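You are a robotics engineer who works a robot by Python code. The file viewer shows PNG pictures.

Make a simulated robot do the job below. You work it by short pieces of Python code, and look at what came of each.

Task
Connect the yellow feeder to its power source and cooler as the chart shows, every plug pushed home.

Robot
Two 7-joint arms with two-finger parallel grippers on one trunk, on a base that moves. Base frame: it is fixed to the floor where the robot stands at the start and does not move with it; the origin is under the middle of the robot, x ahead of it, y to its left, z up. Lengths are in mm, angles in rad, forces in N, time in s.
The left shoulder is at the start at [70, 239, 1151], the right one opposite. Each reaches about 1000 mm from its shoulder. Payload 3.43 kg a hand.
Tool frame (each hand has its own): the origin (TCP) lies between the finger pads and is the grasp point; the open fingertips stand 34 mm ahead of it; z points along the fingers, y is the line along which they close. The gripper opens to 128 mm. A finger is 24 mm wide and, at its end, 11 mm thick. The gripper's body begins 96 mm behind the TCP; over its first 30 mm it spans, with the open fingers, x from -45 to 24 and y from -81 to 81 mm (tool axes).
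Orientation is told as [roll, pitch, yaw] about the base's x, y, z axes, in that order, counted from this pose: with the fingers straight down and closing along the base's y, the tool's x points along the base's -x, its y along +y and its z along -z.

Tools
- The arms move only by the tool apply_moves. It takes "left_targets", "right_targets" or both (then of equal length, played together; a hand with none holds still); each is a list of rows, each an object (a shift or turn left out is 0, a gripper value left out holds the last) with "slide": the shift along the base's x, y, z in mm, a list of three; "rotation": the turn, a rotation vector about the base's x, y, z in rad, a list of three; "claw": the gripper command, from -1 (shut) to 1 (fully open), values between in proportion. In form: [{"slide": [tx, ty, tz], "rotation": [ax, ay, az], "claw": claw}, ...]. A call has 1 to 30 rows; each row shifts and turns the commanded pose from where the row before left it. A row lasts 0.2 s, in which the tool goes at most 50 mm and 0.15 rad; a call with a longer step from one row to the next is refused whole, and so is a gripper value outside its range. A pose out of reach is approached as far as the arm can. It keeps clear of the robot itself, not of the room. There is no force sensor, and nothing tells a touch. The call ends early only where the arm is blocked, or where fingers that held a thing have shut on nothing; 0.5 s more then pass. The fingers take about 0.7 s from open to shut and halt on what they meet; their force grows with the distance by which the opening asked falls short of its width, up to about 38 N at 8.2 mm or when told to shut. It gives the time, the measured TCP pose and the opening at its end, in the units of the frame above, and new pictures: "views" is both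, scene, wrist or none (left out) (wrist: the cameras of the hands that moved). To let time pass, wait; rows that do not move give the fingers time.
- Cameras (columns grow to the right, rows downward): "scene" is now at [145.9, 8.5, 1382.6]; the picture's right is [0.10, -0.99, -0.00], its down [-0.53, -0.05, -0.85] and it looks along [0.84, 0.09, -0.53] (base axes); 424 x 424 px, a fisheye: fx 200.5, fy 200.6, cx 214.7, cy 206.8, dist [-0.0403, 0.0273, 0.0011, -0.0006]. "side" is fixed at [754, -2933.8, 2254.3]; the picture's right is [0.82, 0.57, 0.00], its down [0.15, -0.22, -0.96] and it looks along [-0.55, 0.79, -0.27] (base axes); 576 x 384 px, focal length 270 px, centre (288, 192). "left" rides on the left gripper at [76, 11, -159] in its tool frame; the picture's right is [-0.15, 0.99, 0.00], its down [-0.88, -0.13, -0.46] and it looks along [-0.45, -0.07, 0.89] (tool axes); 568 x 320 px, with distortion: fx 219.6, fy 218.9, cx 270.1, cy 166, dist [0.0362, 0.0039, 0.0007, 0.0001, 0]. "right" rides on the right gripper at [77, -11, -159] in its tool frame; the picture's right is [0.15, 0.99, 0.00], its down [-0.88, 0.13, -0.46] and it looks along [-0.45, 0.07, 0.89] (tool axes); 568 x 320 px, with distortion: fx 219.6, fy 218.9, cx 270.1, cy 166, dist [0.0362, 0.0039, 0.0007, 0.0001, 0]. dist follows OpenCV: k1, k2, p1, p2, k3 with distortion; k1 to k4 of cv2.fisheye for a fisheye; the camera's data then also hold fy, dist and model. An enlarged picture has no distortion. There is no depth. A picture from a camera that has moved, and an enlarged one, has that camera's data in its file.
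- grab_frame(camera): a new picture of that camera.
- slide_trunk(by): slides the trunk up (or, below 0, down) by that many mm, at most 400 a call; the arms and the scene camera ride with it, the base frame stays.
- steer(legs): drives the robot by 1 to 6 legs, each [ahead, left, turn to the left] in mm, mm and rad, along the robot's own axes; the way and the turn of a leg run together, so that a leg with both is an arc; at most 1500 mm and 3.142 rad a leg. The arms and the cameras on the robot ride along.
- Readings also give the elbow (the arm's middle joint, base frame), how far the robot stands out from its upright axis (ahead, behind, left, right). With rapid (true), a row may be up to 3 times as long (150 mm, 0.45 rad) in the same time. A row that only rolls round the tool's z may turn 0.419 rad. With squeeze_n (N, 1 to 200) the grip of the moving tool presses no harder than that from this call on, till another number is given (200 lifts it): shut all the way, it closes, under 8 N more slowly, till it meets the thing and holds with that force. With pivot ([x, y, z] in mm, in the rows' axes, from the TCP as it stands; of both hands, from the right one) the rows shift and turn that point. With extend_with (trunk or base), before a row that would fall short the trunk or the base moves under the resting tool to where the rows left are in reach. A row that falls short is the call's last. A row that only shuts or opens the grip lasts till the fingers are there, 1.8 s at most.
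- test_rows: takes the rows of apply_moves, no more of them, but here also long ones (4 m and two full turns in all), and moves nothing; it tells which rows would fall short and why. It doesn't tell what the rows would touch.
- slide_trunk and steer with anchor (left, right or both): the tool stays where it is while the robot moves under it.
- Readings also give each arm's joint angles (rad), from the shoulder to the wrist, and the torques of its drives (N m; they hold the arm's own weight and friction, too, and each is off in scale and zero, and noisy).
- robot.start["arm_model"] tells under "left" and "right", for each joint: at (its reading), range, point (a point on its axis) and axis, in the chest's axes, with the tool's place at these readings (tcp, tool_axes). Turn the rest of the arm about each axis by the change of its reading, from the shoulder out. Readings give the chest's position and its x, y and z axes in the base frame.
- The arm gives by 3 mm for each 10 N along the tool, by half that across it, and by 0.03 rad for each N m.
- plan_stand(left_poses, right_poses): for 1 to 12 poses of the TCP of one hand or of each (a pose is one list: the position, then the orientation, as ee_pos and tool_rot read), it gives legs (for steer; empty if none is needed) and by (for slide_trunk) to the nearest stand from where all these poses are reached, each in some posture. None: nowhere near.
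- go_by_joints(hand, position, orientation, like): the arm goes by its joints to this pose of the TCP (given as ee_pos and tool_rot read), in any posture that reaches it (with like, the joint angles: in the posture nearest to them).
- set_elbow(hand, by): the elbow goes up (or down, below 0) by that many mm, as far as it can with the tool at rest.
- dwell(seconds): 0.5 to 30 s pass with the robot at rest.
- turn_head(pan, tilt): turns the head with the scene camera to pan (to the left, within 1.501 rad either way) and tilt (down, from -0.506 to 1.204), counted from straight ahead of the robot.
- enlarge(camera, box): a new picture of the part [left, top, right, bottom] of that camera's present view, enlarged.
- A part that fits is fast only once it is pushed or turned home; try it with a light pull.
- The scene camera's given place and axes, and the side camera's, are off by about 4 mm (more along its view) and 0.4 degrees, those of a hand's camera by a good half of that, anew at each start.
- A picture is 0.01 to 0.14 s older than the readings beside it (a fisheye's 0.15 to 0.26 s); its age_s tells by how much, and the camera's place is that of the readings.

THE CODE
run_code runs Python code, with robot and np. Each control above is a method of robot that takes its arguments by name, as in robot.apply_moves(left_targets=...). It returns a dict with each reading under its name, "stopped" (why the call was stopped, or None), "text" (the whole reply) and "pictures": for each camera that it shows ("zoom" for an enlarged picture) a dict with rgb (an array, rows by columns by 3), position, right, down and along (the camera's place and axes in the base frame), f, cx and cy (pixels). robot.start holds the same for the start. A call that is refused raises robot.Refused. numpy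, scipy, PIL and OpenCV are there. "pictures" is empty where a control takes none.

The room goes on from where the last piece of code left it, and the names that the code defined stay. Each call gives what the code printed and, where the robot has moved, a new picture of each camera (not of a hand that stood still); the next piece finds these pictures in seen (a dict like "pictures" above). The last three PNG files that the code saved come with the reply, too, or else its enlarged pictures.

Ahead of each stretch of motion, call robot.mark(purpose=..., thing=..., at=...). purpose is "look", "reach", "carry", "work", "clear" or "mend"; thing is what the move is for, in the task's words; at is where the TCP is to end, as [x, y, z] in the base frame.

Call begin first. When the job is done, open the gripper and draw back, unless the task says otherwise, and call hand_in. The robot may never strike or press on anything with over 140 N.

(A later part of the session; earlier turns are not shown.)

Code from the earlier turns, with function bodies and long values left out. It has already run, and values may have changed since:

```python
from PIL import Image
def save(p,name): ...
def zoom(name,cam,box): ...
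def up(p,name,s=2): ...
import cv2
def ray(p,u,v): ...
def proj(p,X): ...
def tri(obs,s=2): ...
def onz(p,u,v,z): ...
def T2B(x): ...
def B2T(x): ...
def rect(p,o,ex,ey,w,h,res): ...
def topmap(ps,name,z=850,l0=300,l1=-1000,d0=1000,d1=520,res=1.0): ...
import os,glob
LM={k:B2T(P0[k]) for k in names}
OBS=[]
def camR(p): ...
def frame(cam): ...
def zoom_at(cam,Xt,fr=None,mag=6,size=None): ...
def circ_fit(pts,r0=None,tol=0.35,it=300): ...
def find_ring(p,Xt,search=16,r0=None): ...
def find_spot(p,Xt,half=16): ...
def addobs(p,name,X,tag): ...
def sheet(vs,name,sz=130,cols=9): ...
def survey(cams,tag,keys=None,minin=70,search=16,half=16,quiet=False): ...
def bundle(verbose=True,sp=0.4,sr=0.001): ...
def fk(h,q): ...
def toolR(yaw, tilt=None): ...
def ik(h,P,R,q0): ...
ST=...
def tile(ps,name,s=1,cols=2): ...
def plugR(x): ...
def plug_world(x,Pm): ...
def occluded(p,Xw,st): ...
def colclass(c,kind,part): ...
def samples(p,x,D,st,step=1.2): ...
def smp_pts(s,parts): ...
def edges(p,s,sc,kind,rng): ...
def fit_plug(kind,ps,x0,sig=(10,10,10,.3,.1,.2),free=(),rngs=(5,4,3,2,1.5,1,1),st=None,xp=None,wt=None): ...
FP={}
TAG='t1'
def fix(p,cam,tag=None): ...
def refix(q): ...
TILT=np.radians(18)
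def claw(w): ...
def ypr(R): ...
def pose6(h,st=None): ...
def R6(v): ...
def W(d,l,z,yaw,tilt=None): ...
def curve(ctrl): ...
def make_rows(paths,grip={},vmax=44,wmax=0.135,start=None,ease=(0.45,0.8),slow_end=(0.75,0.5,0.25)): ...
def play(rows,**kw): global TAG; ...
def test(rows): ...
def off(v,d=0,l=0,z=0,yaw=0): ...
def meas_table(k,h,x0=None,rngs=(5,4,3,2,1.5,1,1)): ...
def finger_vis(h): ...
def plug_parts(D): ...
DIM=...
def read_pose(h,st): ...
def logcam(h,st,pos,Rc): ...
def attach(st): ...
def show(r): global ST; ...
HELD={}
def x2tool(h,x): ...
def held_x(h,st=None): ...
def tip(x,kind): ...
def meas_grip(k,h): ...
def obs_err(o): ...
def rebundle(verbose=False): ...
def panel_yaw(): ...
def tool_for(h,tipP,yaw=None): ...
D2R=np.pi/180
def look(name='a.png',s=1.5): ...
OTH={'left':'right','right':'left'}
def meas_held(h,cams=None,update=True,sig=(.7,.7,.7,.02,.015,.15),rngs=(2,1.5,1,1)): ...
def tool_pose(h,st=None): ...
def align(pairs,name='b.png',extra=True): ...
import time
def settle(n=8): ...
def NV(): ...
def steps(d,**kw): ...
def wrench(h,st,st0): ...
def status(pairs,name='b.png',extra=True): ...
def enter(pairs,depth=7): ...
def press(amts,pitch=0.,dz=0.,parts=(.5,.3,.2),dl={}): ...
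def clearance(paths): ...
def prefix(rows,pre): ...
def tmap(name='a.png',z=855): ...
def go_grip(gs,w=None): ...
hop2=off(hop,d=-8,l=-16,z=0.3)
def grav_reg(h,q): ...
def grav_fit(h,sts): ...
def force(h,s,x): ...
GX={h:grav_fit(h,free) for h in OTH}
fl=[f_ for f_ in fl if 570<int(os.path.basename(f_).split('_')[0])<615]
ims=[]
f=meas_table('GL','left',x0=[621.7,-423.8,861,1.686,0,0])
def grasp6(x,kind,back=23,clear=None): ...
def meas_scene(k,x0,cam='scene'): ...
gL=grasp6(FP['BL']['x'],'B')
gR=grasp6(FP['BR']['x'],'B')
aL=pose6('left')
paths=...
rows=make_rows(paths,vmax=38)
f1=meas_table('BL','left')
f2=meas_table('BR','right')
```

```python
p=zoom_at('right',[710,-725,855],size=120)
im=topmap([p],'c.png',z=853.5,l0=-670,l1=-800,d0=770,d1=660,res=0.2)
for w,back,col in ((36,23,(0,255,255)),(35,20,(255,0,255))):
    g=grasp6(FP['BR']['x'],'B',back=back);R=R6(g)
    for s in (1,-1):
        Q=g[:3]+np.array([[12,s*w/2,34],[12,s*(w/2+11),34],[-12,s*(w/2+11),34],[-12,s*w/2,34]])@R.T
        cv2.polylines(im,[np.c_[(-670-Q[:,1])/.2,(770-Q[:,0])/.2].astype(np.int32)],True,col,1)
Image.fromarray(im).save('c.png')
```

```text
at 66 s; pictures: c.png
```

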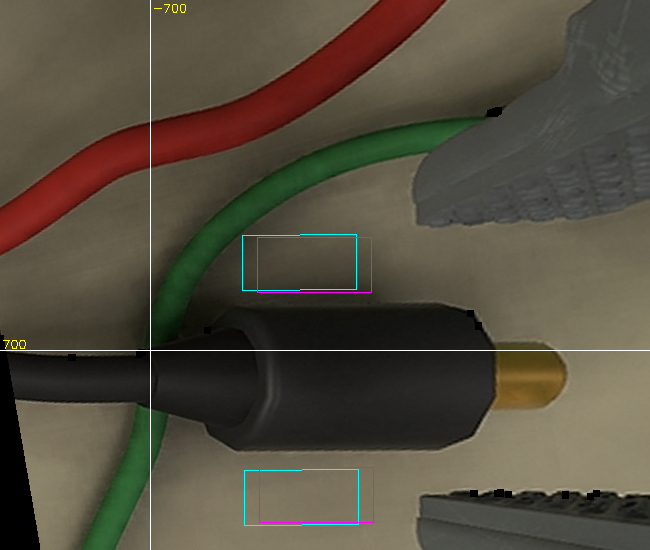

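```python
gL=grasp6(FP['BL']['x'],'B',back=22);gR=grasp6(FP['BR']['x'],'B',back=20)
r=go_grip({'left':gL,'right':gR},{'right':35})
print([force(h,ST,GX[h])[0] for h in OTH])
vs=survey(['left','right'],TAG,half=7,search=5,quiet=True);rebundle()
f1=meas_grip('BL','left');f2=meas_grip('BR','right');tile([f1['vis'][0],f2['vis'][0]],'b.png')
```

```text
stopped None t 68.2 chest [ 235. -361. 1349.]
left [ 689.6 -289.2  886.9] [ 1.581 -0.32   0.001] rd [-0.6 -0.1  0.3] grip 25.7 q [ 1.42  0.2  -2.07  1.87 -1.83  1.43  0.21] elb [ 717.  -65. 1268.]
right [ 693.5 -724.   885.6] [-1.558 -0.312 -0.002] rd [-0.3 -0.1  0.3] grip 25.7 q [ 1.32  0.93 -1.97  2.06 -2.12  1.43 -0.29] elb [ 570. -923. 1267.]
[array([ 0.1, -0.4,  1.1]), array([ 0.3, -1.1, -1.4])]
cost 151.2 n 187 rms 0.09 worst [('left', 't68.2', 's1', np.float64(0.8)), ('scene', 't0', 's4', np.float64(0.4)), ('scene', 't62.2', 's4', np.float64(0.39))]
cost 57.2 n 186 rms 0.07 worst [('scene', 't0', 's4', np.float64(0.43)), ('scene', 't20.4', 'win', np.float64(0.35)), ('scene', 't62.2', 's4', np.float64(0.33))]
BL [ 689.878 -258.766  862.905    1.582   -0.005   -0.015] [0.113 0.332 0.264 0.004 0.007 0.036] [144] 0.178 in tool [-21.49  -0.5   32.35] [-0.951  0.001  0.309]
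BR [ 695.109 -752.022  863.087   -1.565   -0.007    0.009] [0.107 0.317 0.26  0.003 0.006 0.035] [164] 0.162 in tool [-19.33   0.94  30.77] [-0.954 -0.006  0.301]
at 68 s; pictures: scene, right, left, side, b.png
```

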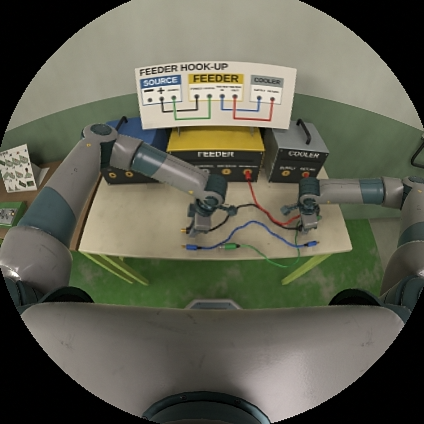

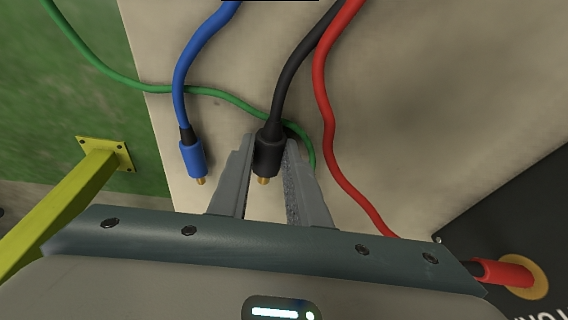

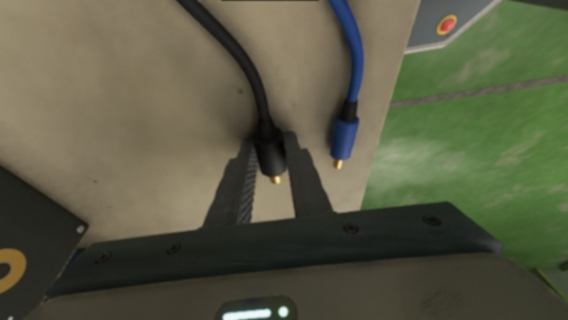

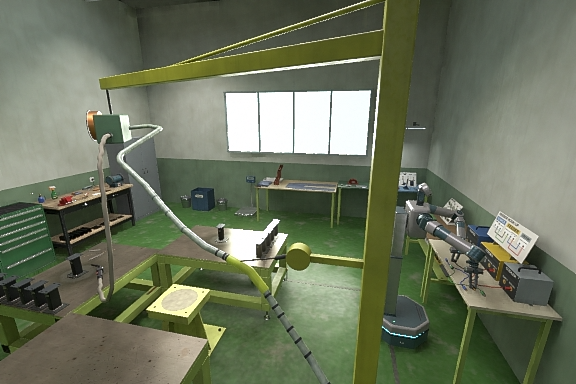

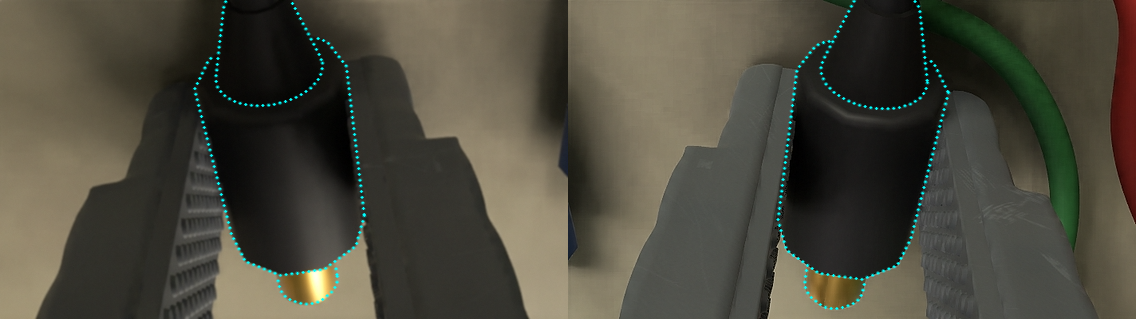

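```python
aL=pose6('left');aR=pose6('right')
eL=tool_for('left',LM['plus']-[8,0,0]);eR=tool_for('right',LM['power']-[8,0,0])
robot.mark(purpose='carry',thing='black lead to + and POWER',at=T2B(eR[:3]).tolist())
seq=[(-8,3,24),(-30,42,38),(-32,105,85)]
paths={'left':[off(aL,*s) for s in seq]+[off(aL,-20,190,135,-18*D2R)],'right':[off(aR,*s) for s in seq]+[off(aR,-20,196,135,18*D2R)]}
clearance(paths);rows=make_rows(paths,vmax=28);test(rows)
r=play(rows);look()
```

```text
left min gap box 163.0 chart 204.0 table 1.0
right min gap box 159.0 chart 200.0 table 1.0
hands 102.0
12 rows: every row is in reach
stopped None t 71.6 chest [ 236. -359. 1351.]
left [ 670.4  -96.7 1021.8] [ 1.268 -0.311 -0.003] rd [ 0.7 -2.3 -1.2] grip 25.7 q [ 1.75  0.71 -2.16  2.36 -1.89  1.45 -0.18] elb [ 641.  136. 1395.]
right [ 673.9 -524.8 1022.1] [-1.246 -0.315 -0.004] rd [0.9 0.1 0.3] grip 25.7 q [ 1.5   0.52 -1.83  2.28 -1.84  1.7  -0.11] elb [ 683. -786. 1318.]
at 72 s; pictures: scene, right, left, side, a.png
```

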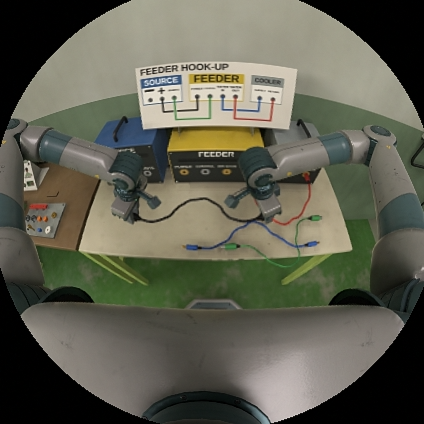

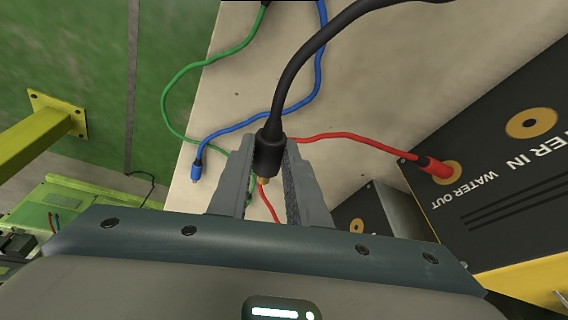

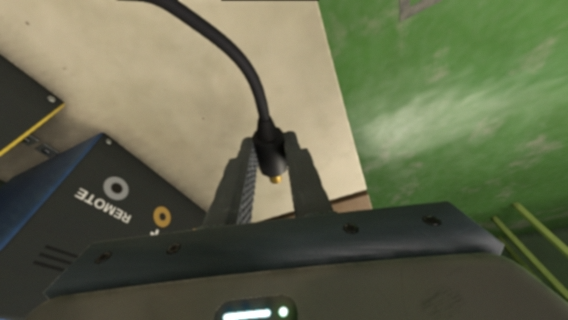

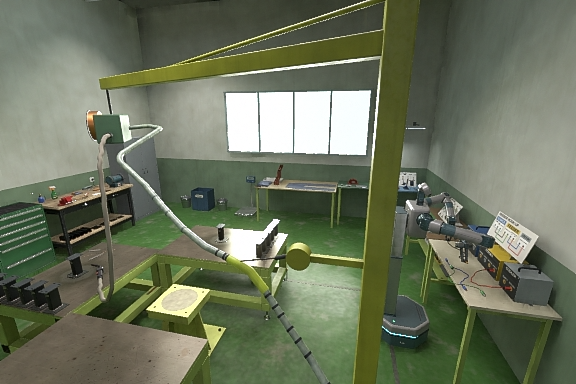

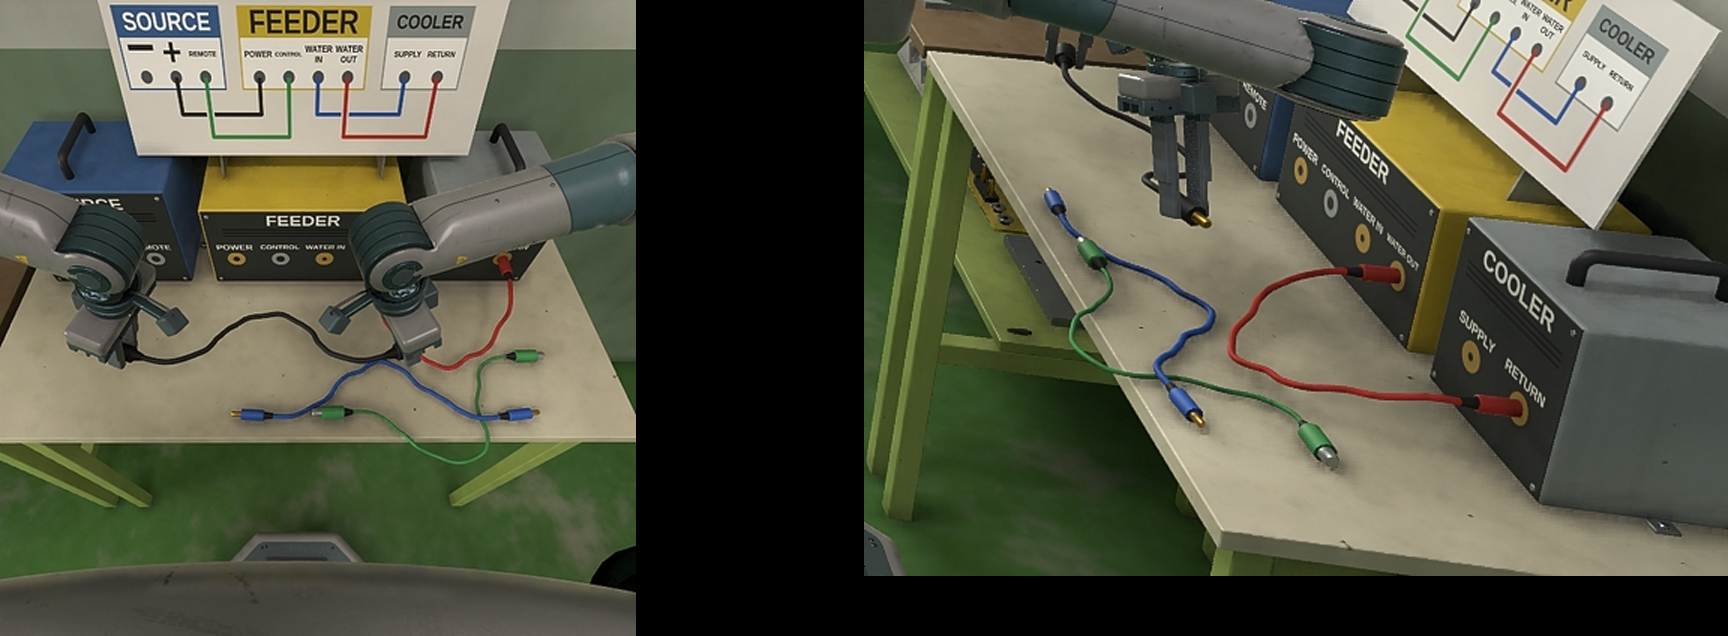

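```python
eL=tool_for('left',LM['plus']-[9,0,0]);eR=tool_for('right',LM['power']-[9,0,0]);print(eL,eR)
paths={'left':[W(715,30,1045,25*D2R),W(785,65,1020,0),off(eL,d=-35,z=12),eL],'right':[W(715,-360,1045,-25*D2R),W(785,-290,1020,0),off(eR,d=-35,z=12),eR]}
clearance(paths);rows=make_rows(paths,vmax=38);test(rows)
r=play(rows);time.sleep(1.0);settle()
pairs={'left':'plus','right':'power'}
vs=align(pairs);look('a.png')
```

```text
[874.065  19.363 948.911   0.002  -0.314   0.   ] [ 877.468 -237.366  948.362    0.008   -0.305    0.   ]
left min gap box 38.0 chart 79.0 table 63.0
right min gap box 35.0 chart 76.0 table 63.0
hands 95.0
15 rows: every row is in reach
stopped None t 75.6 chest [ 237. -356. 1352.]
left [873.   17.2 949.5] [ 0.002 -0.319  0.002] rd [ 1.1  0.  -1.9] grip 25.7 q [ 1.61  0.94 -2.13  1.76 -1.98  0.86 -2.11] elb [ 576.  211. 1347.]
right [ 879.3 -240.6  946.8] [ 0.003 -0.304  0.006] rd [1.5 1.7 1.9] grip 25.7 q [ 1.43 -0.04 -1.87  1.35 -1.97  1.21 -1.62] elb [ 719. -551. 1283.]
cost 67.2 n 209 rms 0.07 worst [('scene', 't0', 's4', np.float64(0.41)), ('scene', 't20.4', 'win', np.float64(0.37)), ('scene', 't75.6', 'remote', np.float64(0.35))]
BL ['left', 'right', 'scene'] x [903.61   17.009 925.399  -0.004   0.003  -0.05 ] dx [-0.536  0.02   0.327 -0.006  0.007 -0.035] tip [923.61  16.94 925.35] [154, 69, 83] 0.286
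   plus tip-socket [-9.69 -1.86  0.51] seen by ['scene', 'left', 'right']
BR ['right', 'left', 'scene'] x [ 907.257 -238.224  924.254   -0.001    0.001   -0.008] dx [-0.079  0.08   0.175 -0.002  0.001 -0.025] tip [ 927.26 -238.24  924.23] [155, 60, 5] 0.182
   power tip-socket [-6.75 -2.1  -0.62] seen by ['left', 'right']
at 76 s; pictures: scene, right, left, side, b.png, a.png
```

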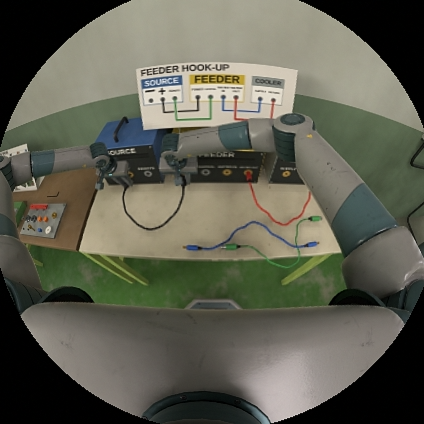

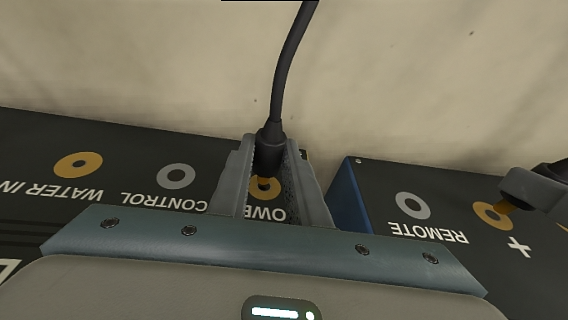

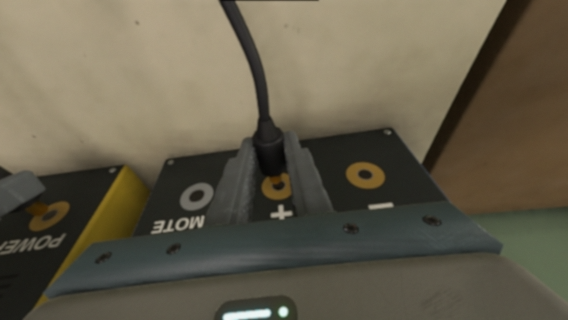

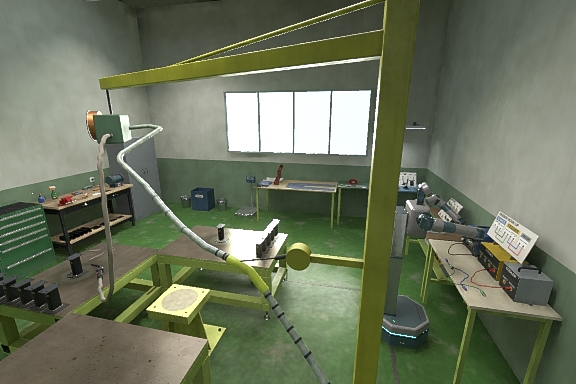

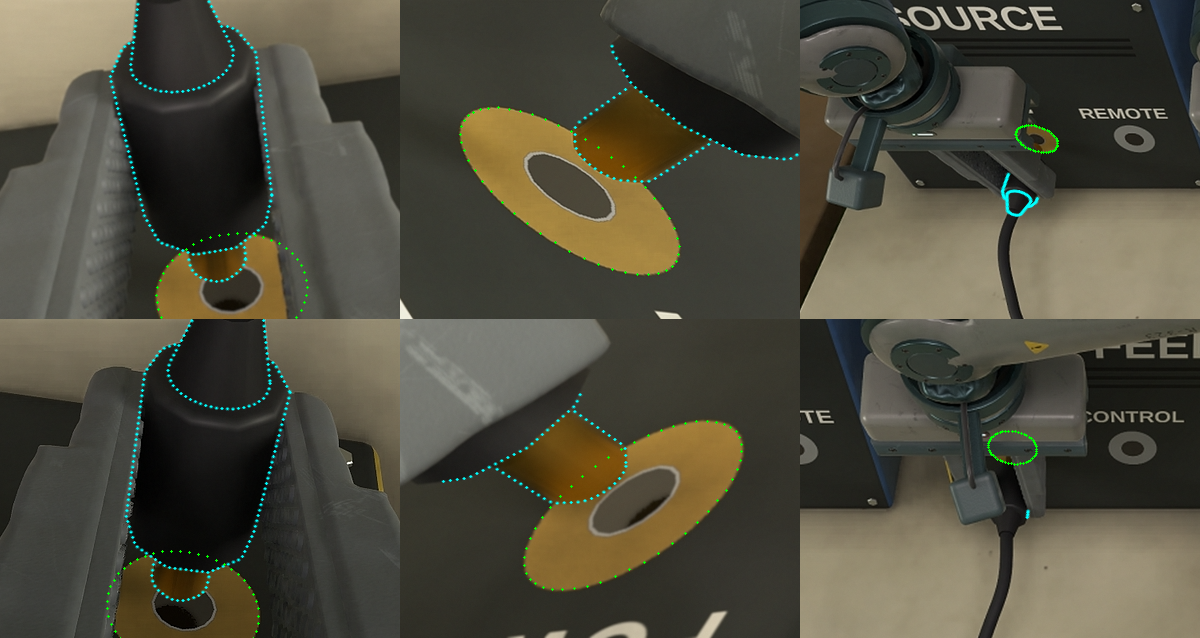

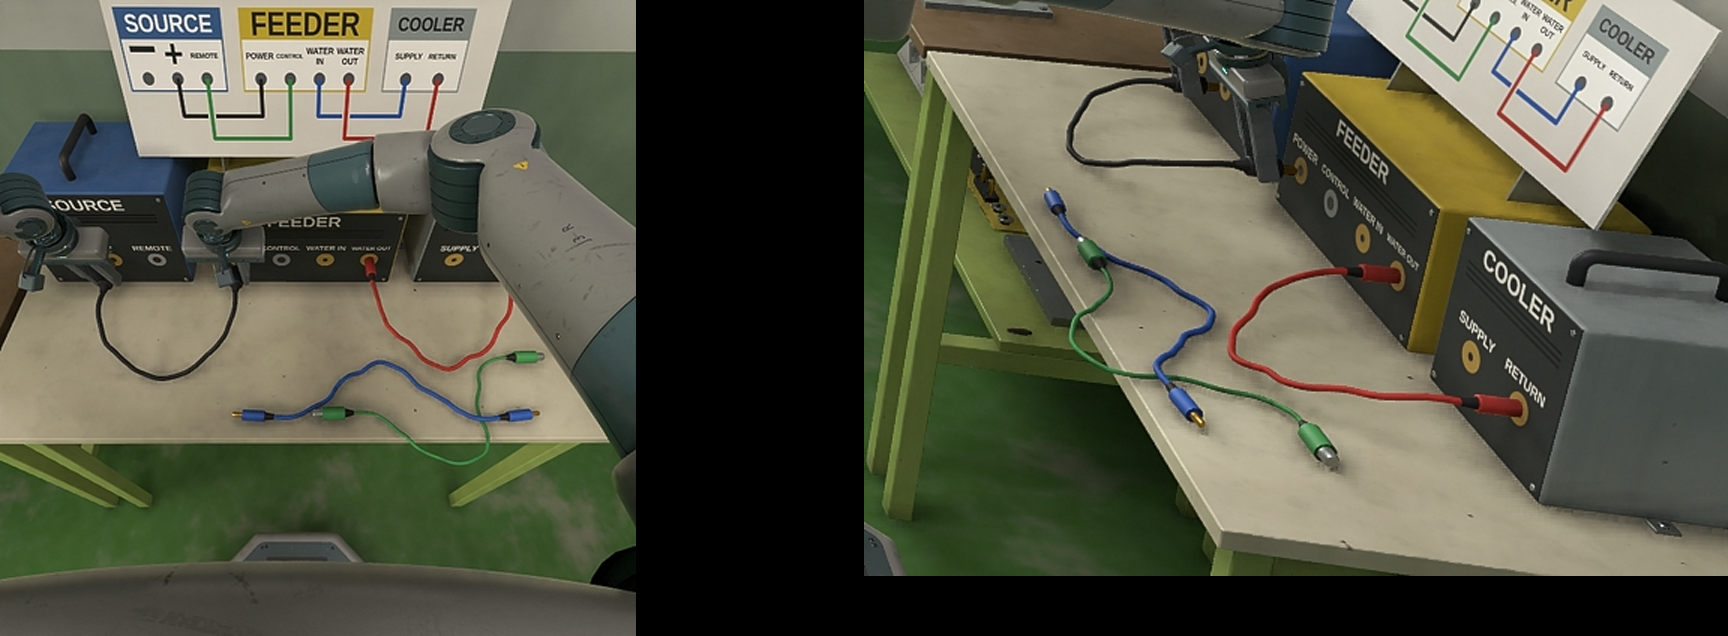

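```python
for h,s in pairs.items():
    f=meas_held(h,[h,OTH[h]],sig=(.8,.8,.8,.02,.015,.15));print((tip(f['x'],'B')-LM[s]).round(2))
PRE=ST
robot.mark(purpose='work',thing='black plugs into + and POWER',at=T2B(eR[:3]+[29,0,0]).tolist())
enter(pairs);g=status(pairs)
```

```text
BL ['left', 'right'] x [903.692  17.005 925.303  -0.     -0.003  -0.041] dx [ 0.083 -0.004 -0.095  0.003 -0.006  0.009] tip [923.69  17.   925.36] [152, 68] 0.198
[-9.61 -1.79  0.53]
BR ['right', 'left'] x [ 907.206 -238.192  924.311    0.       0.002   -0.007] dx [-0.051  0.032  0.057  0.001  0.     0.001] tip [ 927.21 -238.19  924.28] [157, 60] 0.183
[-6.8  -2.05 -0.57]
stopped None t 77.1 chest [ 236. -356. 1353.]
left [889.4  19.  948.5] [ 0.002 -0.317  0.   ] rd [-1.   0.2  0.5] grip 25.7 q [ 1.6   0.92 -2.12  1.7  -1.93  0.85 -2.15] elb [ 584.  204. 1345.]
right [ 891.1 -238.5  948.7] [ 0.002 -0.303  0.004] rd [-0.3  2.6 -0.3] grip 25.7 q [ 1.43 -0.05 -1.87  1.29 -1.96  1.2  -1.67] elb [ 721. -546. 1282.]
cost 71.9 n 216 rms 0.07 worst [('scene', 't0', 's4', np.float64(0.41)), ('scene', 't20.4', 'win', np.float64(0.38)), ('scene', 't75.6', 'remote', np.float64(0.35))]
BL ['left', 'right'] x [918.853  18.695 924.92   -0.      0.003  -0.043] dx [-0.266 -0.04   0.141 -0.     0.004 -0.001] tip [938.85  18.69 924.86] [143, 63] 0.21
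   plus shoulder-socket [-14.46   0.09  -0.04] tool moved [15.376  1.879 -0.483  0.     0.002 -0.001] F [2.1 0.1 1.4]
BR ['right', 'left'] x [ 919.341 -236.183  925.186   -0.003    0.009   -0.016] dx [-0.01   0.166 -0.016 -0.001  0.006 -0.007] tip [ 939.34 -236.24  925.01] [135, 45] 0.17
   power shoulder-socket [-14.63   0.08   0.21] tool moved [12.394  2.245  0.765 -0.002  0.002 -0.001] F [1.9 1.2 0.8]
at 77 s; pictures: scene, right, left, side, b.png
```

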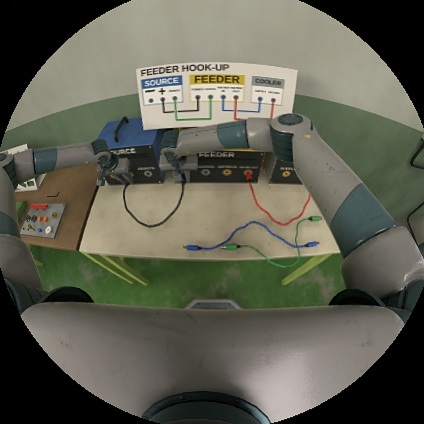

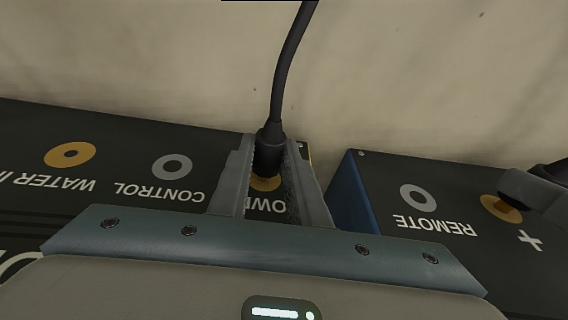

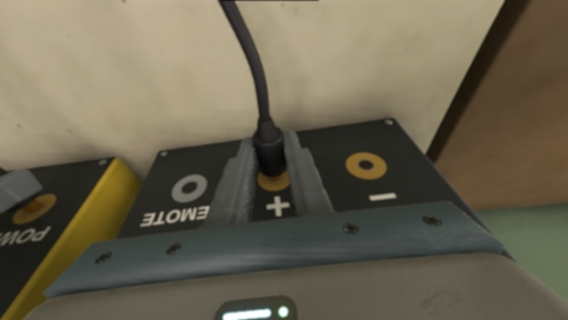

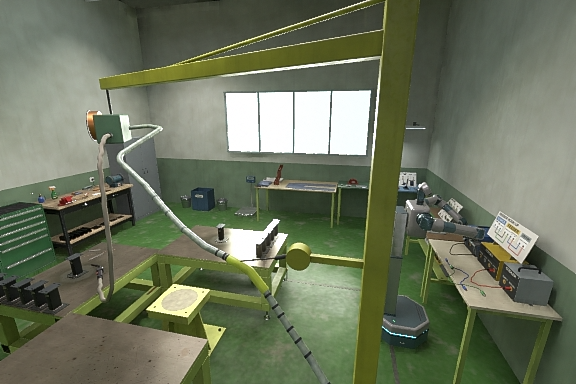

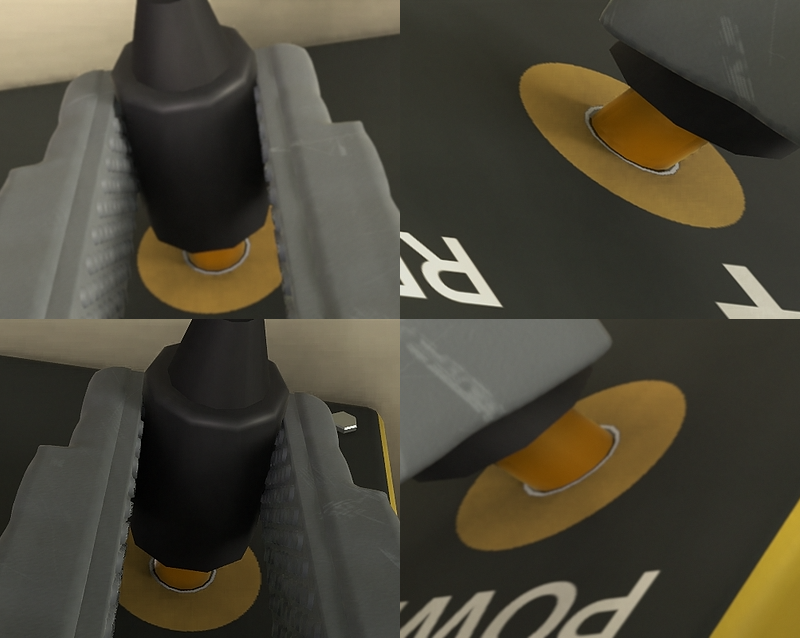

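```python
press({h:-g[h][0]+10.3 for h in pairs},pitch=-0.016,dz=-0.7,parts=(.25,.25,.2,.18,.12));g=status(pairs)
```

```text
stopped None t 78.6 chest [ 229. -358. 1353.]
left [904.1  20.1 947.8] [ 0.004 -0.315  0.   ] rd [ 0.6 -1.3  0. ] grip 25.7 q [ 1.58  0.88 -2.11  1.62 -1.88  0.84 -2.22] elb [ 594.  191. 1342.]
right [ 906.8 -237.3  948.5] [ 0.006 -0.3    0.   ] rd [-0.3  0.5 -0.6] grip 25.7 q [ 1.42 -0.07 -1.86  1.19 -1.92  1.18 -1.75] elb [ 719. -538. 1278.]
cost 76.3 n 222 rms 0.07 worst [('scene', 't0', 's4', np.float64(0.42)), ('scene', 't20.4', 'win', np.float64(0.38)), ('scene', 't75.6', 'remote', np.float64(0.34))]
BL ['left', 'right'] x [933.42   18.834 924.698   0.001   0.006  -0.039] dx [-0.44  -0.072  0.199 -0.     0.005  0.003] tip [953.42  18.86 924.58] [133, 35] 0.201
   plus shoulder-socket [ 0.    0.15 -0.19] tool moved [30.093  1.868 -0.645  0.002  0.004 -0.002] F [23.2 -0.8 -0.8]
BR ['right', 'left'] x [ 933.998 -236.115  925.025   -0.002    0.01    -0.015] dx [-0.02   0.14  -0.101 -0.001  0.004 -0.003] tip [ 954.   -236.16  924.82] [122, 29] 0.16
   power shoulder-socket [-0.05  0.11  0.11] tool moved [27.044  2.3    0.791 -0.     0.005 -0.004] F [20.4  5.9  2. ]
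at 79 s; pictures: scene, right, left, side, b.png
```

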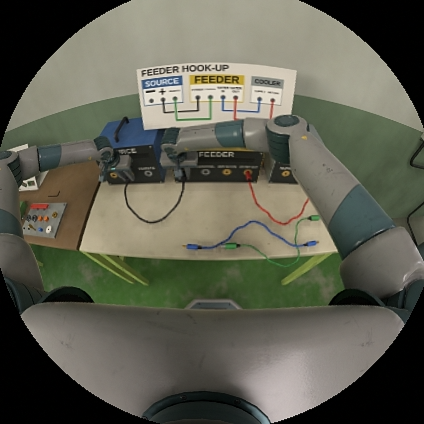

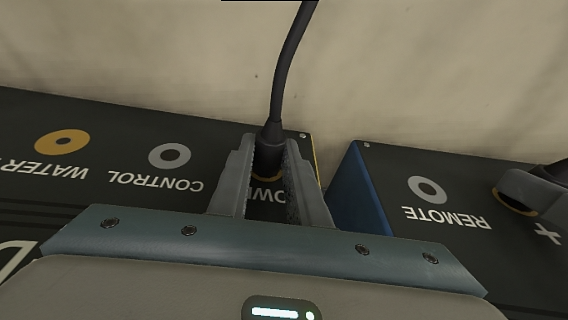

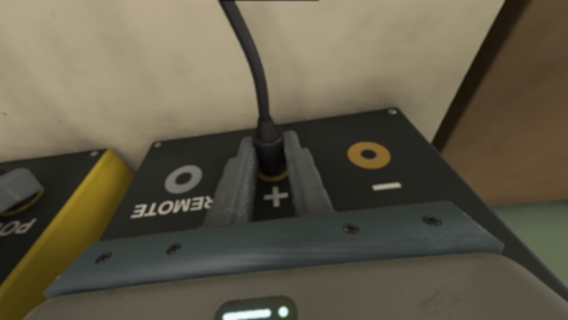

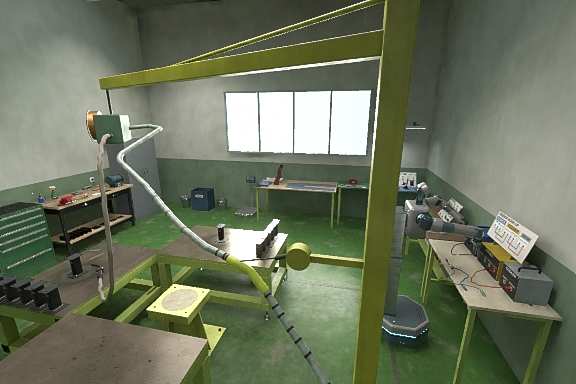

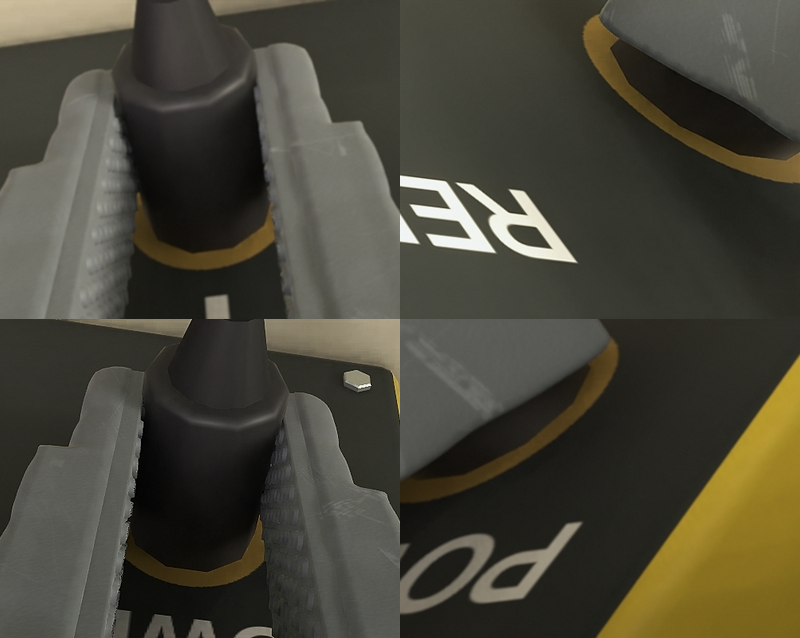

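```python
press({'left':-15,'right':-15},pitch=0.016,dz=0.7,parts=(.4,.35,.25));g=status(pairs)
f1=meas_scene('UL',[623,-260,859,1.55,0,0]);f2=meas_scene('UR',[628,-777,859,-1.45,0,0]);tile(f1['vis']+f2['vis'],'c.png');tmap()
```

```text
stopped None t 79.6 chest [ 242. -356. 1352.]
left [904.5  19.2 949.7] [ 0.002 -0.321  0.003] rd [ 0.1 -0.5 -2.1] grip 25.7 q [ 1.61  0.89 -2.13  1.67 -1.91  0.84 -2.17] elb [ 593.  196. 1348.]
right [ 906.3 -237.2  948.1] [ 0.004 -0.31   0.007] rd [-0.   0.1 -0.6] grip 25.7 q [ 1.43 -0.05 -1.87  1.25 -1.95  1.19 -1.7 ] elb [ 724. -548. 1282.]
cost 80.8 n 229 rms 0.07 worst [('scene', 't0', 's4', np.float64(0.42)), ('scene', 't20.4', 'win', np.float64(0.38)), ('scene', 't20.4', 'minus', np.float64(0.35))]
BL ['left', 'right'] x [933.527  18.876 924.764   0.002  -0.001  -0.026] dx [-0.318 -0.054  0.085  0.001  0.002  0.013] tip [953.53  18.92 924.79] [136, 36] 0.201
   plus shoulder-socket [ 0.05  0.21 -0.15] tool moved [29.912  1.789 -0.677  0.001 -0.001  0.002] F [-4.3 -0.3  3.7]
BR ['right', 'left'] x [ 933.981 -236.147  925.074   -0.001   -0.002   -0.014] dx [-0.06   0.073  0.072 -0.     0.003 -0.007] tip [ 953.98 -236.17  925.11] [137, 29] 0.172
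   power shoulder-socket [-0.1   0.12  0.12] tool moved [26.796  2.145  0.361 -0.001 -0.006  0.001] F [-6.1 -2.2  2.3]
UL [ 626.638 -262.432  859.393    1.507    0.003   -0.026] [164] 0.19
UR [ 628.481 -773.504  859.393   -1.448    0.006    0.009] [156] 0.16
at 80 s; pictures: scene, side, b.png, c.png, a.png
```

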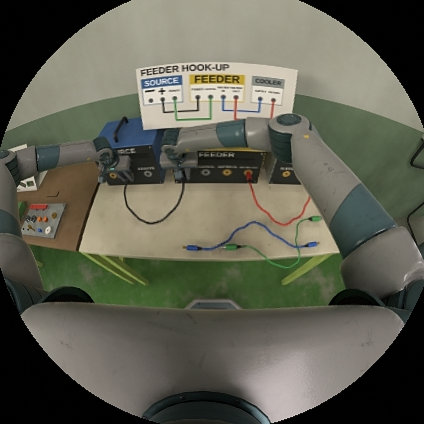

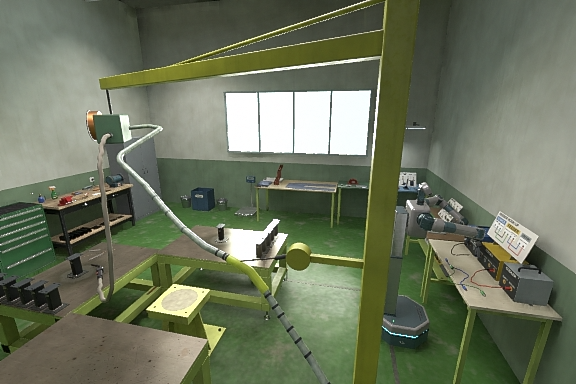

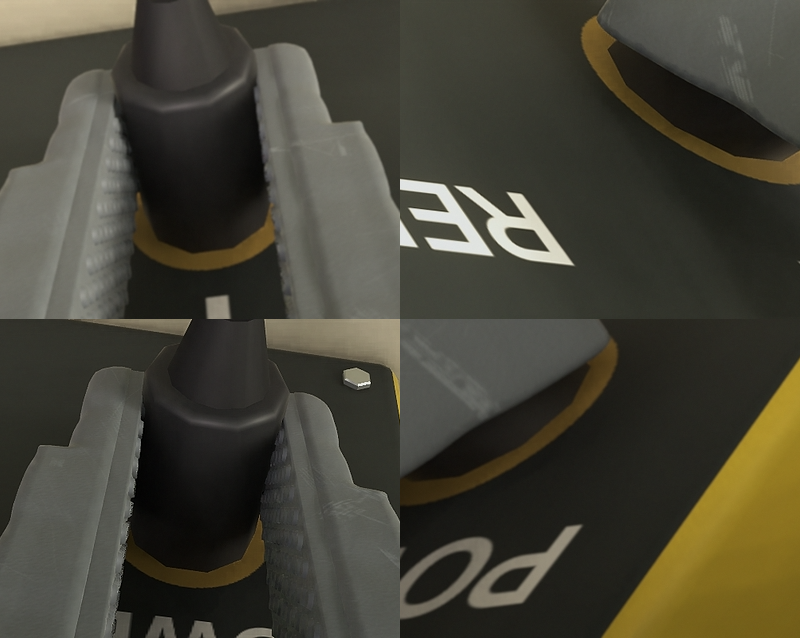

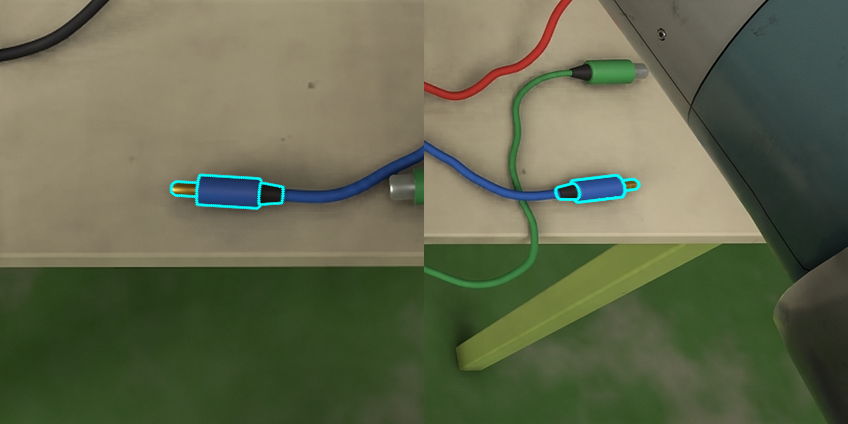

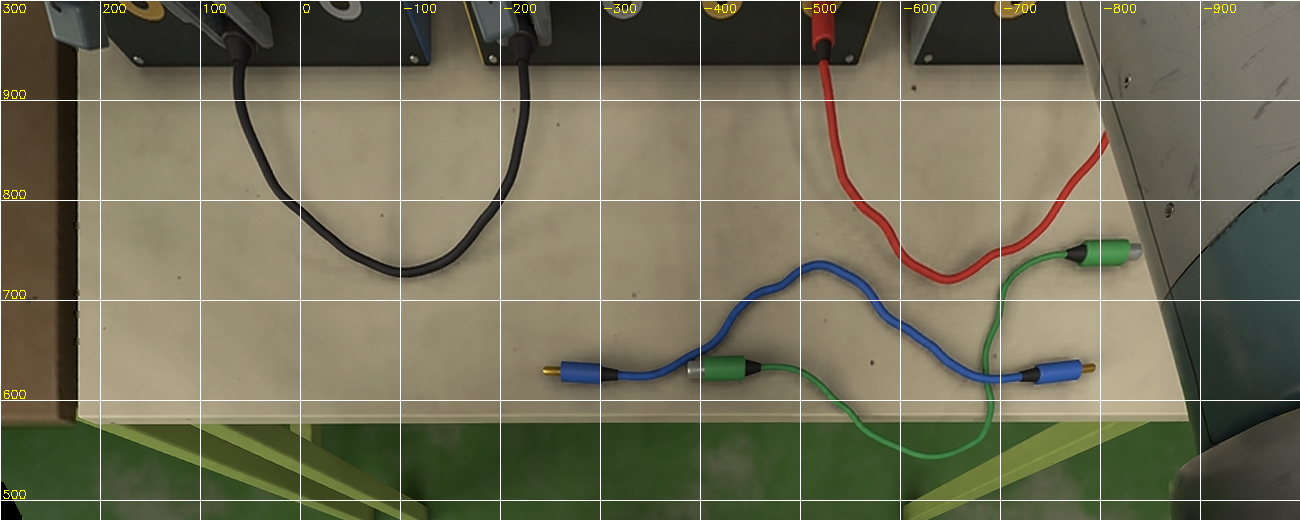

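```python
aL=pose6('left')
robot.mark(purpose='clear',thing='black plugs',at=T2B(off(aL,d=-22,z=70)[:3]).tolist())
r=play({'left_targets':[dict(claw=claw(42))],'right_targets':[dict(claw=claw(42))]})
aL=pose6('left');aR=pose6('right');gL=grasp6(FP['UL']['x'],'U');gR=grasp6(FP['UR']['x'],'U')
paths={'left':[off(aL,d=-24,z=75),W(770,-110,1030,35*D2R),off(gL,d=20,l=20,z=115,yaw=-.15),off(gL,z=42)],
 'right':[off(aR,d=-24,z=75),W(790,-460,1045,-35*D2R),off(gR,d=20,l=30,z=125,yaw=.15),off(gR,z=42)]}
clearance(paths);rows=make_rows(paths);t=robot.test_rows(**rows)['text'];print(t)
if 'every row' in t:
    robot.mark(purpose='reach',thing='both plugs of the blue lead',at=T2B(gR[:3]).tolist())
    r=play(rows);settle()
    vs=survey(['scene','left','right'],TAG,half=7,search=5,quiet=True);rebundle()
    f1=meas_table('UL','left');f2=meas_table('UR','right');tile(f1['vis']+f2['vis'],'b.png')
```

```text
stopped None t 80.7 chest [ 236. -357. 1352.]
left [900.3  18.8 949.1] [ 0.004 -0.32   0.001] rd [ 0.3 -1.1 -0.9] grip 41.8 q [ 1.61  0.89 -2.13  1.67 -1.91  0.84 -2.17] elb [ 592.  197. 1347.]
right [ 903.7 -237.6  949.1] [ 0.005 -0.302  0.006] rd [-1.9  1.4 -0.4] grip 41.8 q [ 1.43 -0.06 -1.86  1.25 -1.94  1.19 -1.7 ] elb [ 721. -544. 1284.]
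left min gap box 11.0 chart 52.0 table 44.0
right min gap box 8.0 chart 49.0 table 44.0
hands 91.0
every row is in reach
stopped None t 85.5 chest [ 234. -361. 1350.]
left [ 625.1 -295.3  928.1] [ 1.501 -0.309 -0.002] rd [-1.6  1.1  0.1] grip 41.8 q [ 1.36  0.22 -1.95  2.1  -1.88  1.61  0.32] elb [ 715.  -55. 1248.]
right [ 623.6 -742.7  929.8] [-1.447 -0.316 -0.003] rd [-0.5  2.1 -1. ] grip 41.8 q [ 1.38  1.08 -2.02  2.33 -2.2   1.5  -0.3 ] elb [ 519. -964. 1295.]
cost 118.9 n 242 rms 0.26 worst [('scene', 't85.5', 's4', np.float64(3.97)), ('scene', 't85.5', 'win', np.float64(0.44)), ('scene', 't0', 's4', np.float64(0.41))]
cost 87.8 n 241 rms 0.07 worst [('scene', 't0', 's4', np.float64(0.42)), ('scene', 't85.5', 'win', np.float64(0.39)), ('scene', 't20.4', 'win', np.float64(0.35))]
UL [ 625.203 -262.361  859.331    1.51    -0.002    0.082] [151] 0.12 in tool [-9.6  1.6 75.8]
UR [ 628.433 -775.056  859.361   -1.451   -0.002   -0.08 ] [153] 0.11 in tool [-10.    0.7  77. ]
at 86 s; pictures: scene, right, left, side, b.png
```

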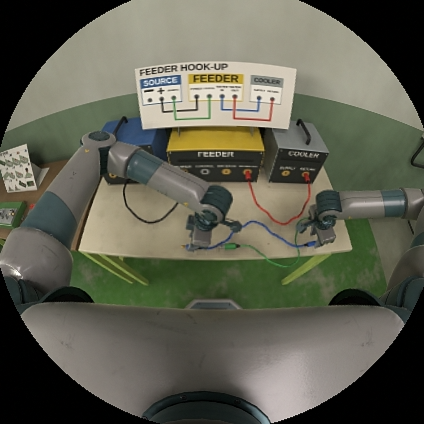

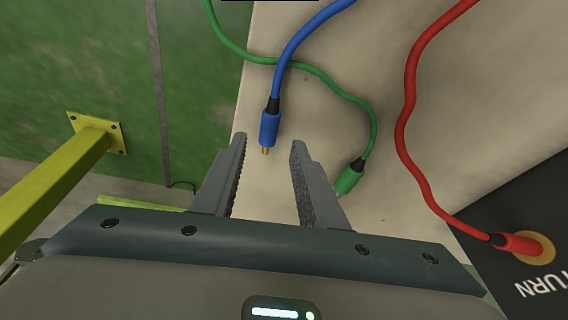

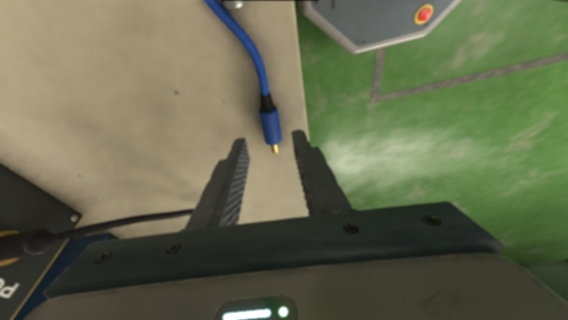

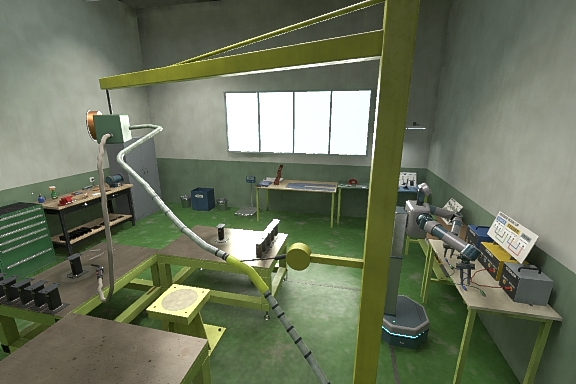

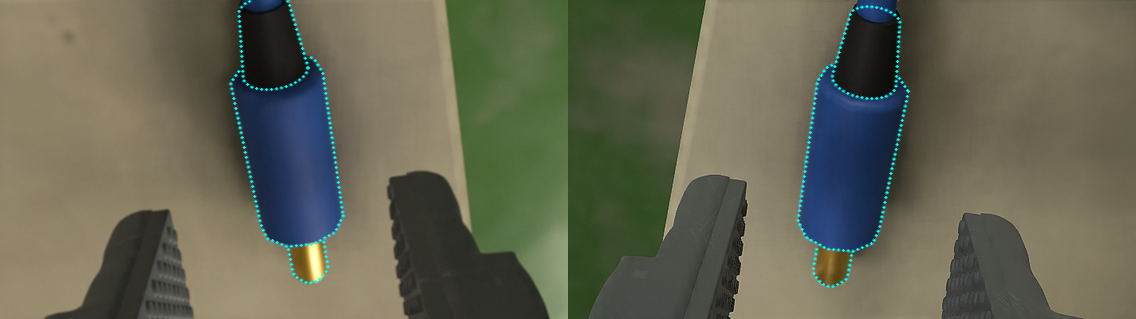

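```python
gL=grasp6(FP['UL']['x'],'U',back=22);gR=grasp6(FP['UR']['x'],'U',back=22)
r=go_grip({'left':gL,'right':gR})
print([force(h,ST,GX[h])[0] for h in OTH])
vs=survey(['left','right'],TAG,half=7,search=5,quiet=True);rebundle()
f1=meas_grip('UL','left');f2=meas_grip('UR','right');tile([f1['vis'][0],f2['vis'][0]],'b.png')
```

```text
stopped None t 87.7 chest [ 234. -361. 1350.]
left [ 623.2 -292.9  887.8] [ 1.509 -0.318  0.005] rd [-0.4  1.1 -0.3] grip 18.0 q [ 1.3   0.22 -2.    2.03 -1.95  1.58  0.3 ] elb [ 708.  -57. 1221.]
right [ 624.5 -742.4  887.5] [-1.446 -0.313 -0.002] rd [-0.7 -0.5 -0.6] grip 17.8 q [ 1.29  1.05 -2.04  2.25 -2.28  1.44 -0.29] elb [ 527. -959. 1267.]
[array([ 0.8, -0.6,  0.5]), array([ 1.1, -0.2, -2.5])]
cost 89.0 n 243 rms 0.07 worst [('scene', 't0', 's4', np.float64(0.43)), ('scene', 't85.5', 'win', np.float64(0.39)), ('scene', 't20.4', 'win', np.float64(0.35))]
UL [ 625.853 -261.646  859.409    1.509   -0.012    0.149] [0.142 0.362 0.286 0.004 0.008 0.043] [118] 0.147 in tool [-21.39  -0.58  36.44] [-0.954 -0.     0.301]
UR [ 629.927 -774.067  859.409   -1.44    -0.003   -0.121] [0.14  0.351 0.285 0.003 0.007 0.047] [120] 0.156 in tool [-21.92   1.51  36.66] [-0.952  0.006  0.305]
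at 88 s; pictures: scene, right, left, side, b.png
```

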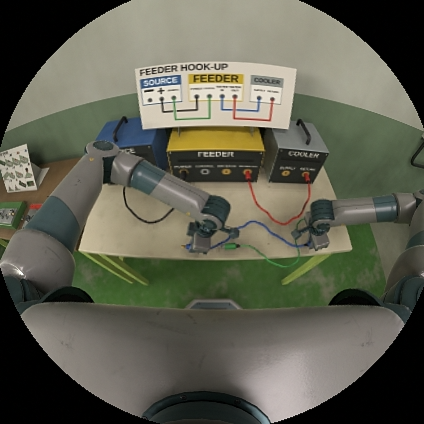

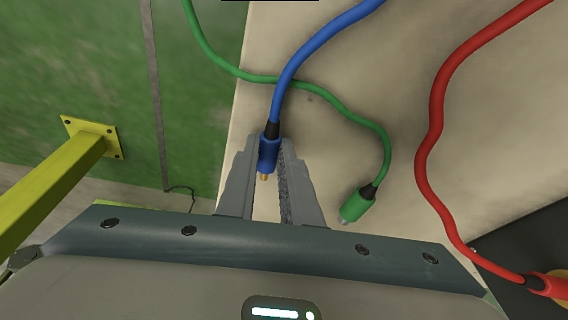

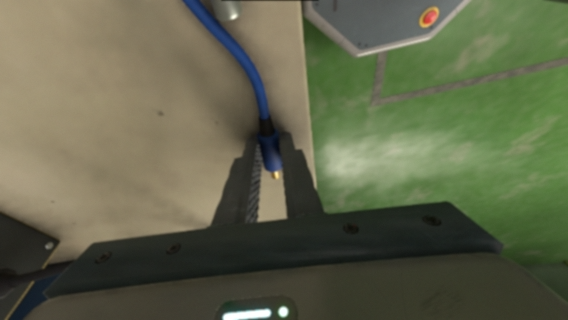

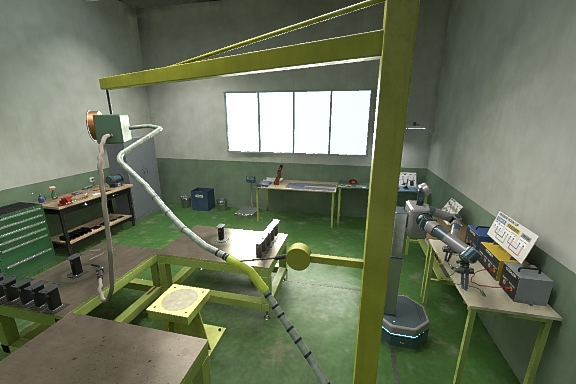

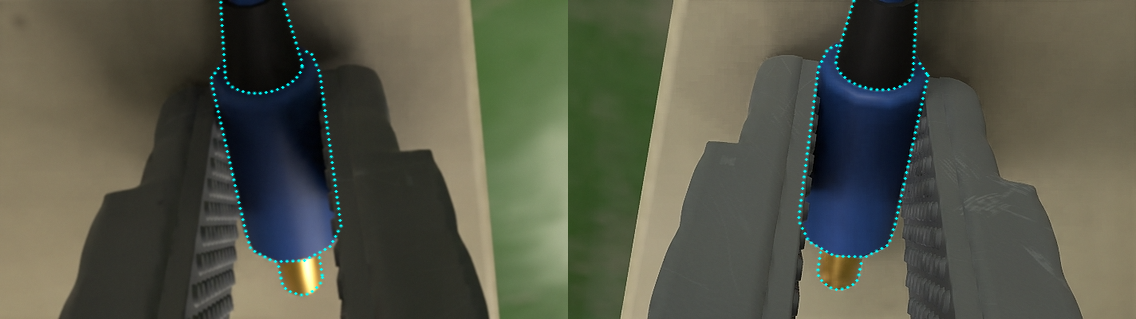

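```python
aL=pose6('left');aR=pose6('right')
eL=tool_for('left',LM['win']-[9,0,0]);eR=tool_for('right',LM['supply']-[9,0,0]);print(eL,eR)
paths={'left':[off(aL,13,0,8),off(aL,16,0,135),W(690,-345,1070,35*D2R),W(780,-375,1040,0),off(eL,d=-30,z=18),eL],
 'right':[off(aR,8,0,10),off(aR,16,0,135),W(690,-740,1070,-35*D2R),W(780,-728,1040,0),off(eR,d=-30,z=18),eR]}
clearance(paths);rows=make_rows(paths,vmax=38,ease=(0.3,0.5,0.8));t=robot.test_rows(**rows)['text'];print(len(rows['left_targets']),t)
def align(pairs,name='b.png'):
    rings=[k for k in LM if k not in pairs.values()]
    vs=survey(['left','right'],TAG,keys=rings,half=7,search=5,quiet=True)+survey(['left','right'],TAG,keys=list(pairs.values()),search=4,quiet=True,minin=45)
    attach(ST);rebundle();vv=[]
    for h,s in pairs.items():
        f=meas_held(h,[h,OTH[h]],sig=(2,2,2,.03,.05,.15),rngs=(4,3,2,1.5,1,1));x=f['x'];t=tip(x,HELD[h][0][0])
        print('  ',s,'tip-socket',(t-LM[s]).round(2),'seen by',[o['cam'] for o in OBS if o['tag']==TAG and o['name']==s])
        for p,im in zip(f['ps'],f['vis']):
            a=np.linspace(0,2*np.pi,50)
            for q in proj(p,T2B(LM[s]+18*np.c_[0*a,np.cos(a),np.sin(a)])): cv2.circle(im,(int(q[0]),int(q[1])),1,(0,255,0),-1)
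        vv+=[im[:,84:484] for im in f['vis']]
    tile(vv,name,cols=2);return vs
if 'every row' in t:
    robot.mark(purpose='carry',thing='blue lead to WATER IN and SUPPLY',at=T2B(eR[:3]).tolist())
    r=play(rows);time.sleep(0.5);settle()
    pairs={'left':'win','right':'supply'}
    vs=align(pairs);look('a.png')
```

```text
[ 876.123 -415.871  953.337    0.003   -0.306    0.   ] [ 876.094 -682.799  953.182   -0.004   -0.31    -0.   ]
left min gap box 36.0 chart 77.0 table 2.0
right min gap box 36.0 chart 77.0 table 2.0
hands 105.0
20 every row is in reach
stopped None t 92.2 chest [ 236. -361. 1350.]
left [ 876.6 -415.   952.6] [ 0.003 -0.308 -0.011] rd [-0.9 -0.8 -0.7] grip 18.0 q [ 1.48  0.11 -1.92  1.52 -1.98  1.17 -1.57] elb [ 726. -101. 1304.]
right [ 874.7 -685.   951.2] [-0.005 -0.312  0.005] rd [ 0.9  0.5 -0.4] grip 17.8 q [ 1.52  0.89 -1.97  1.8  -2.02  0.98 -2.04] elb [ 593. -914. 1323.]
cost 94.6 n 253 rms 0.07 worst [('scene', 't0', 's4', np.float64(0.42)), ('scene', 't85.5', 'win', np.float64(0.39)), ('scene', 't20.4', 'win', np.float64(0.35))]
UL ['left', 'right'] x [ 906.444 -415.586  925.168    0.005    0.001    0.024] dx [-1.034  0.223  0.885  0.006  0.003 -0.11 ] tip [ 924.44 -415.49  925.14] [113, 54] 0.13
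   win tip-socket [-10.06   0.87   0.08] seen by ['left', 'right']
UR ['right', 'left'] x [ 905.952 -684.452  925.477   -0.007    0.004   -0.133] dx [-1.202 -0.348  1.289 -0.008  0.007 -0.019] tip [ 923.95 -684.57  925.4 ] [116, 57] 0.169
   supply tip-socket [-11.22  -3.18   0.38] seen by ['left', 'right']
at 92 s; pictures: scene, right, left, side, b.png, a.png
```

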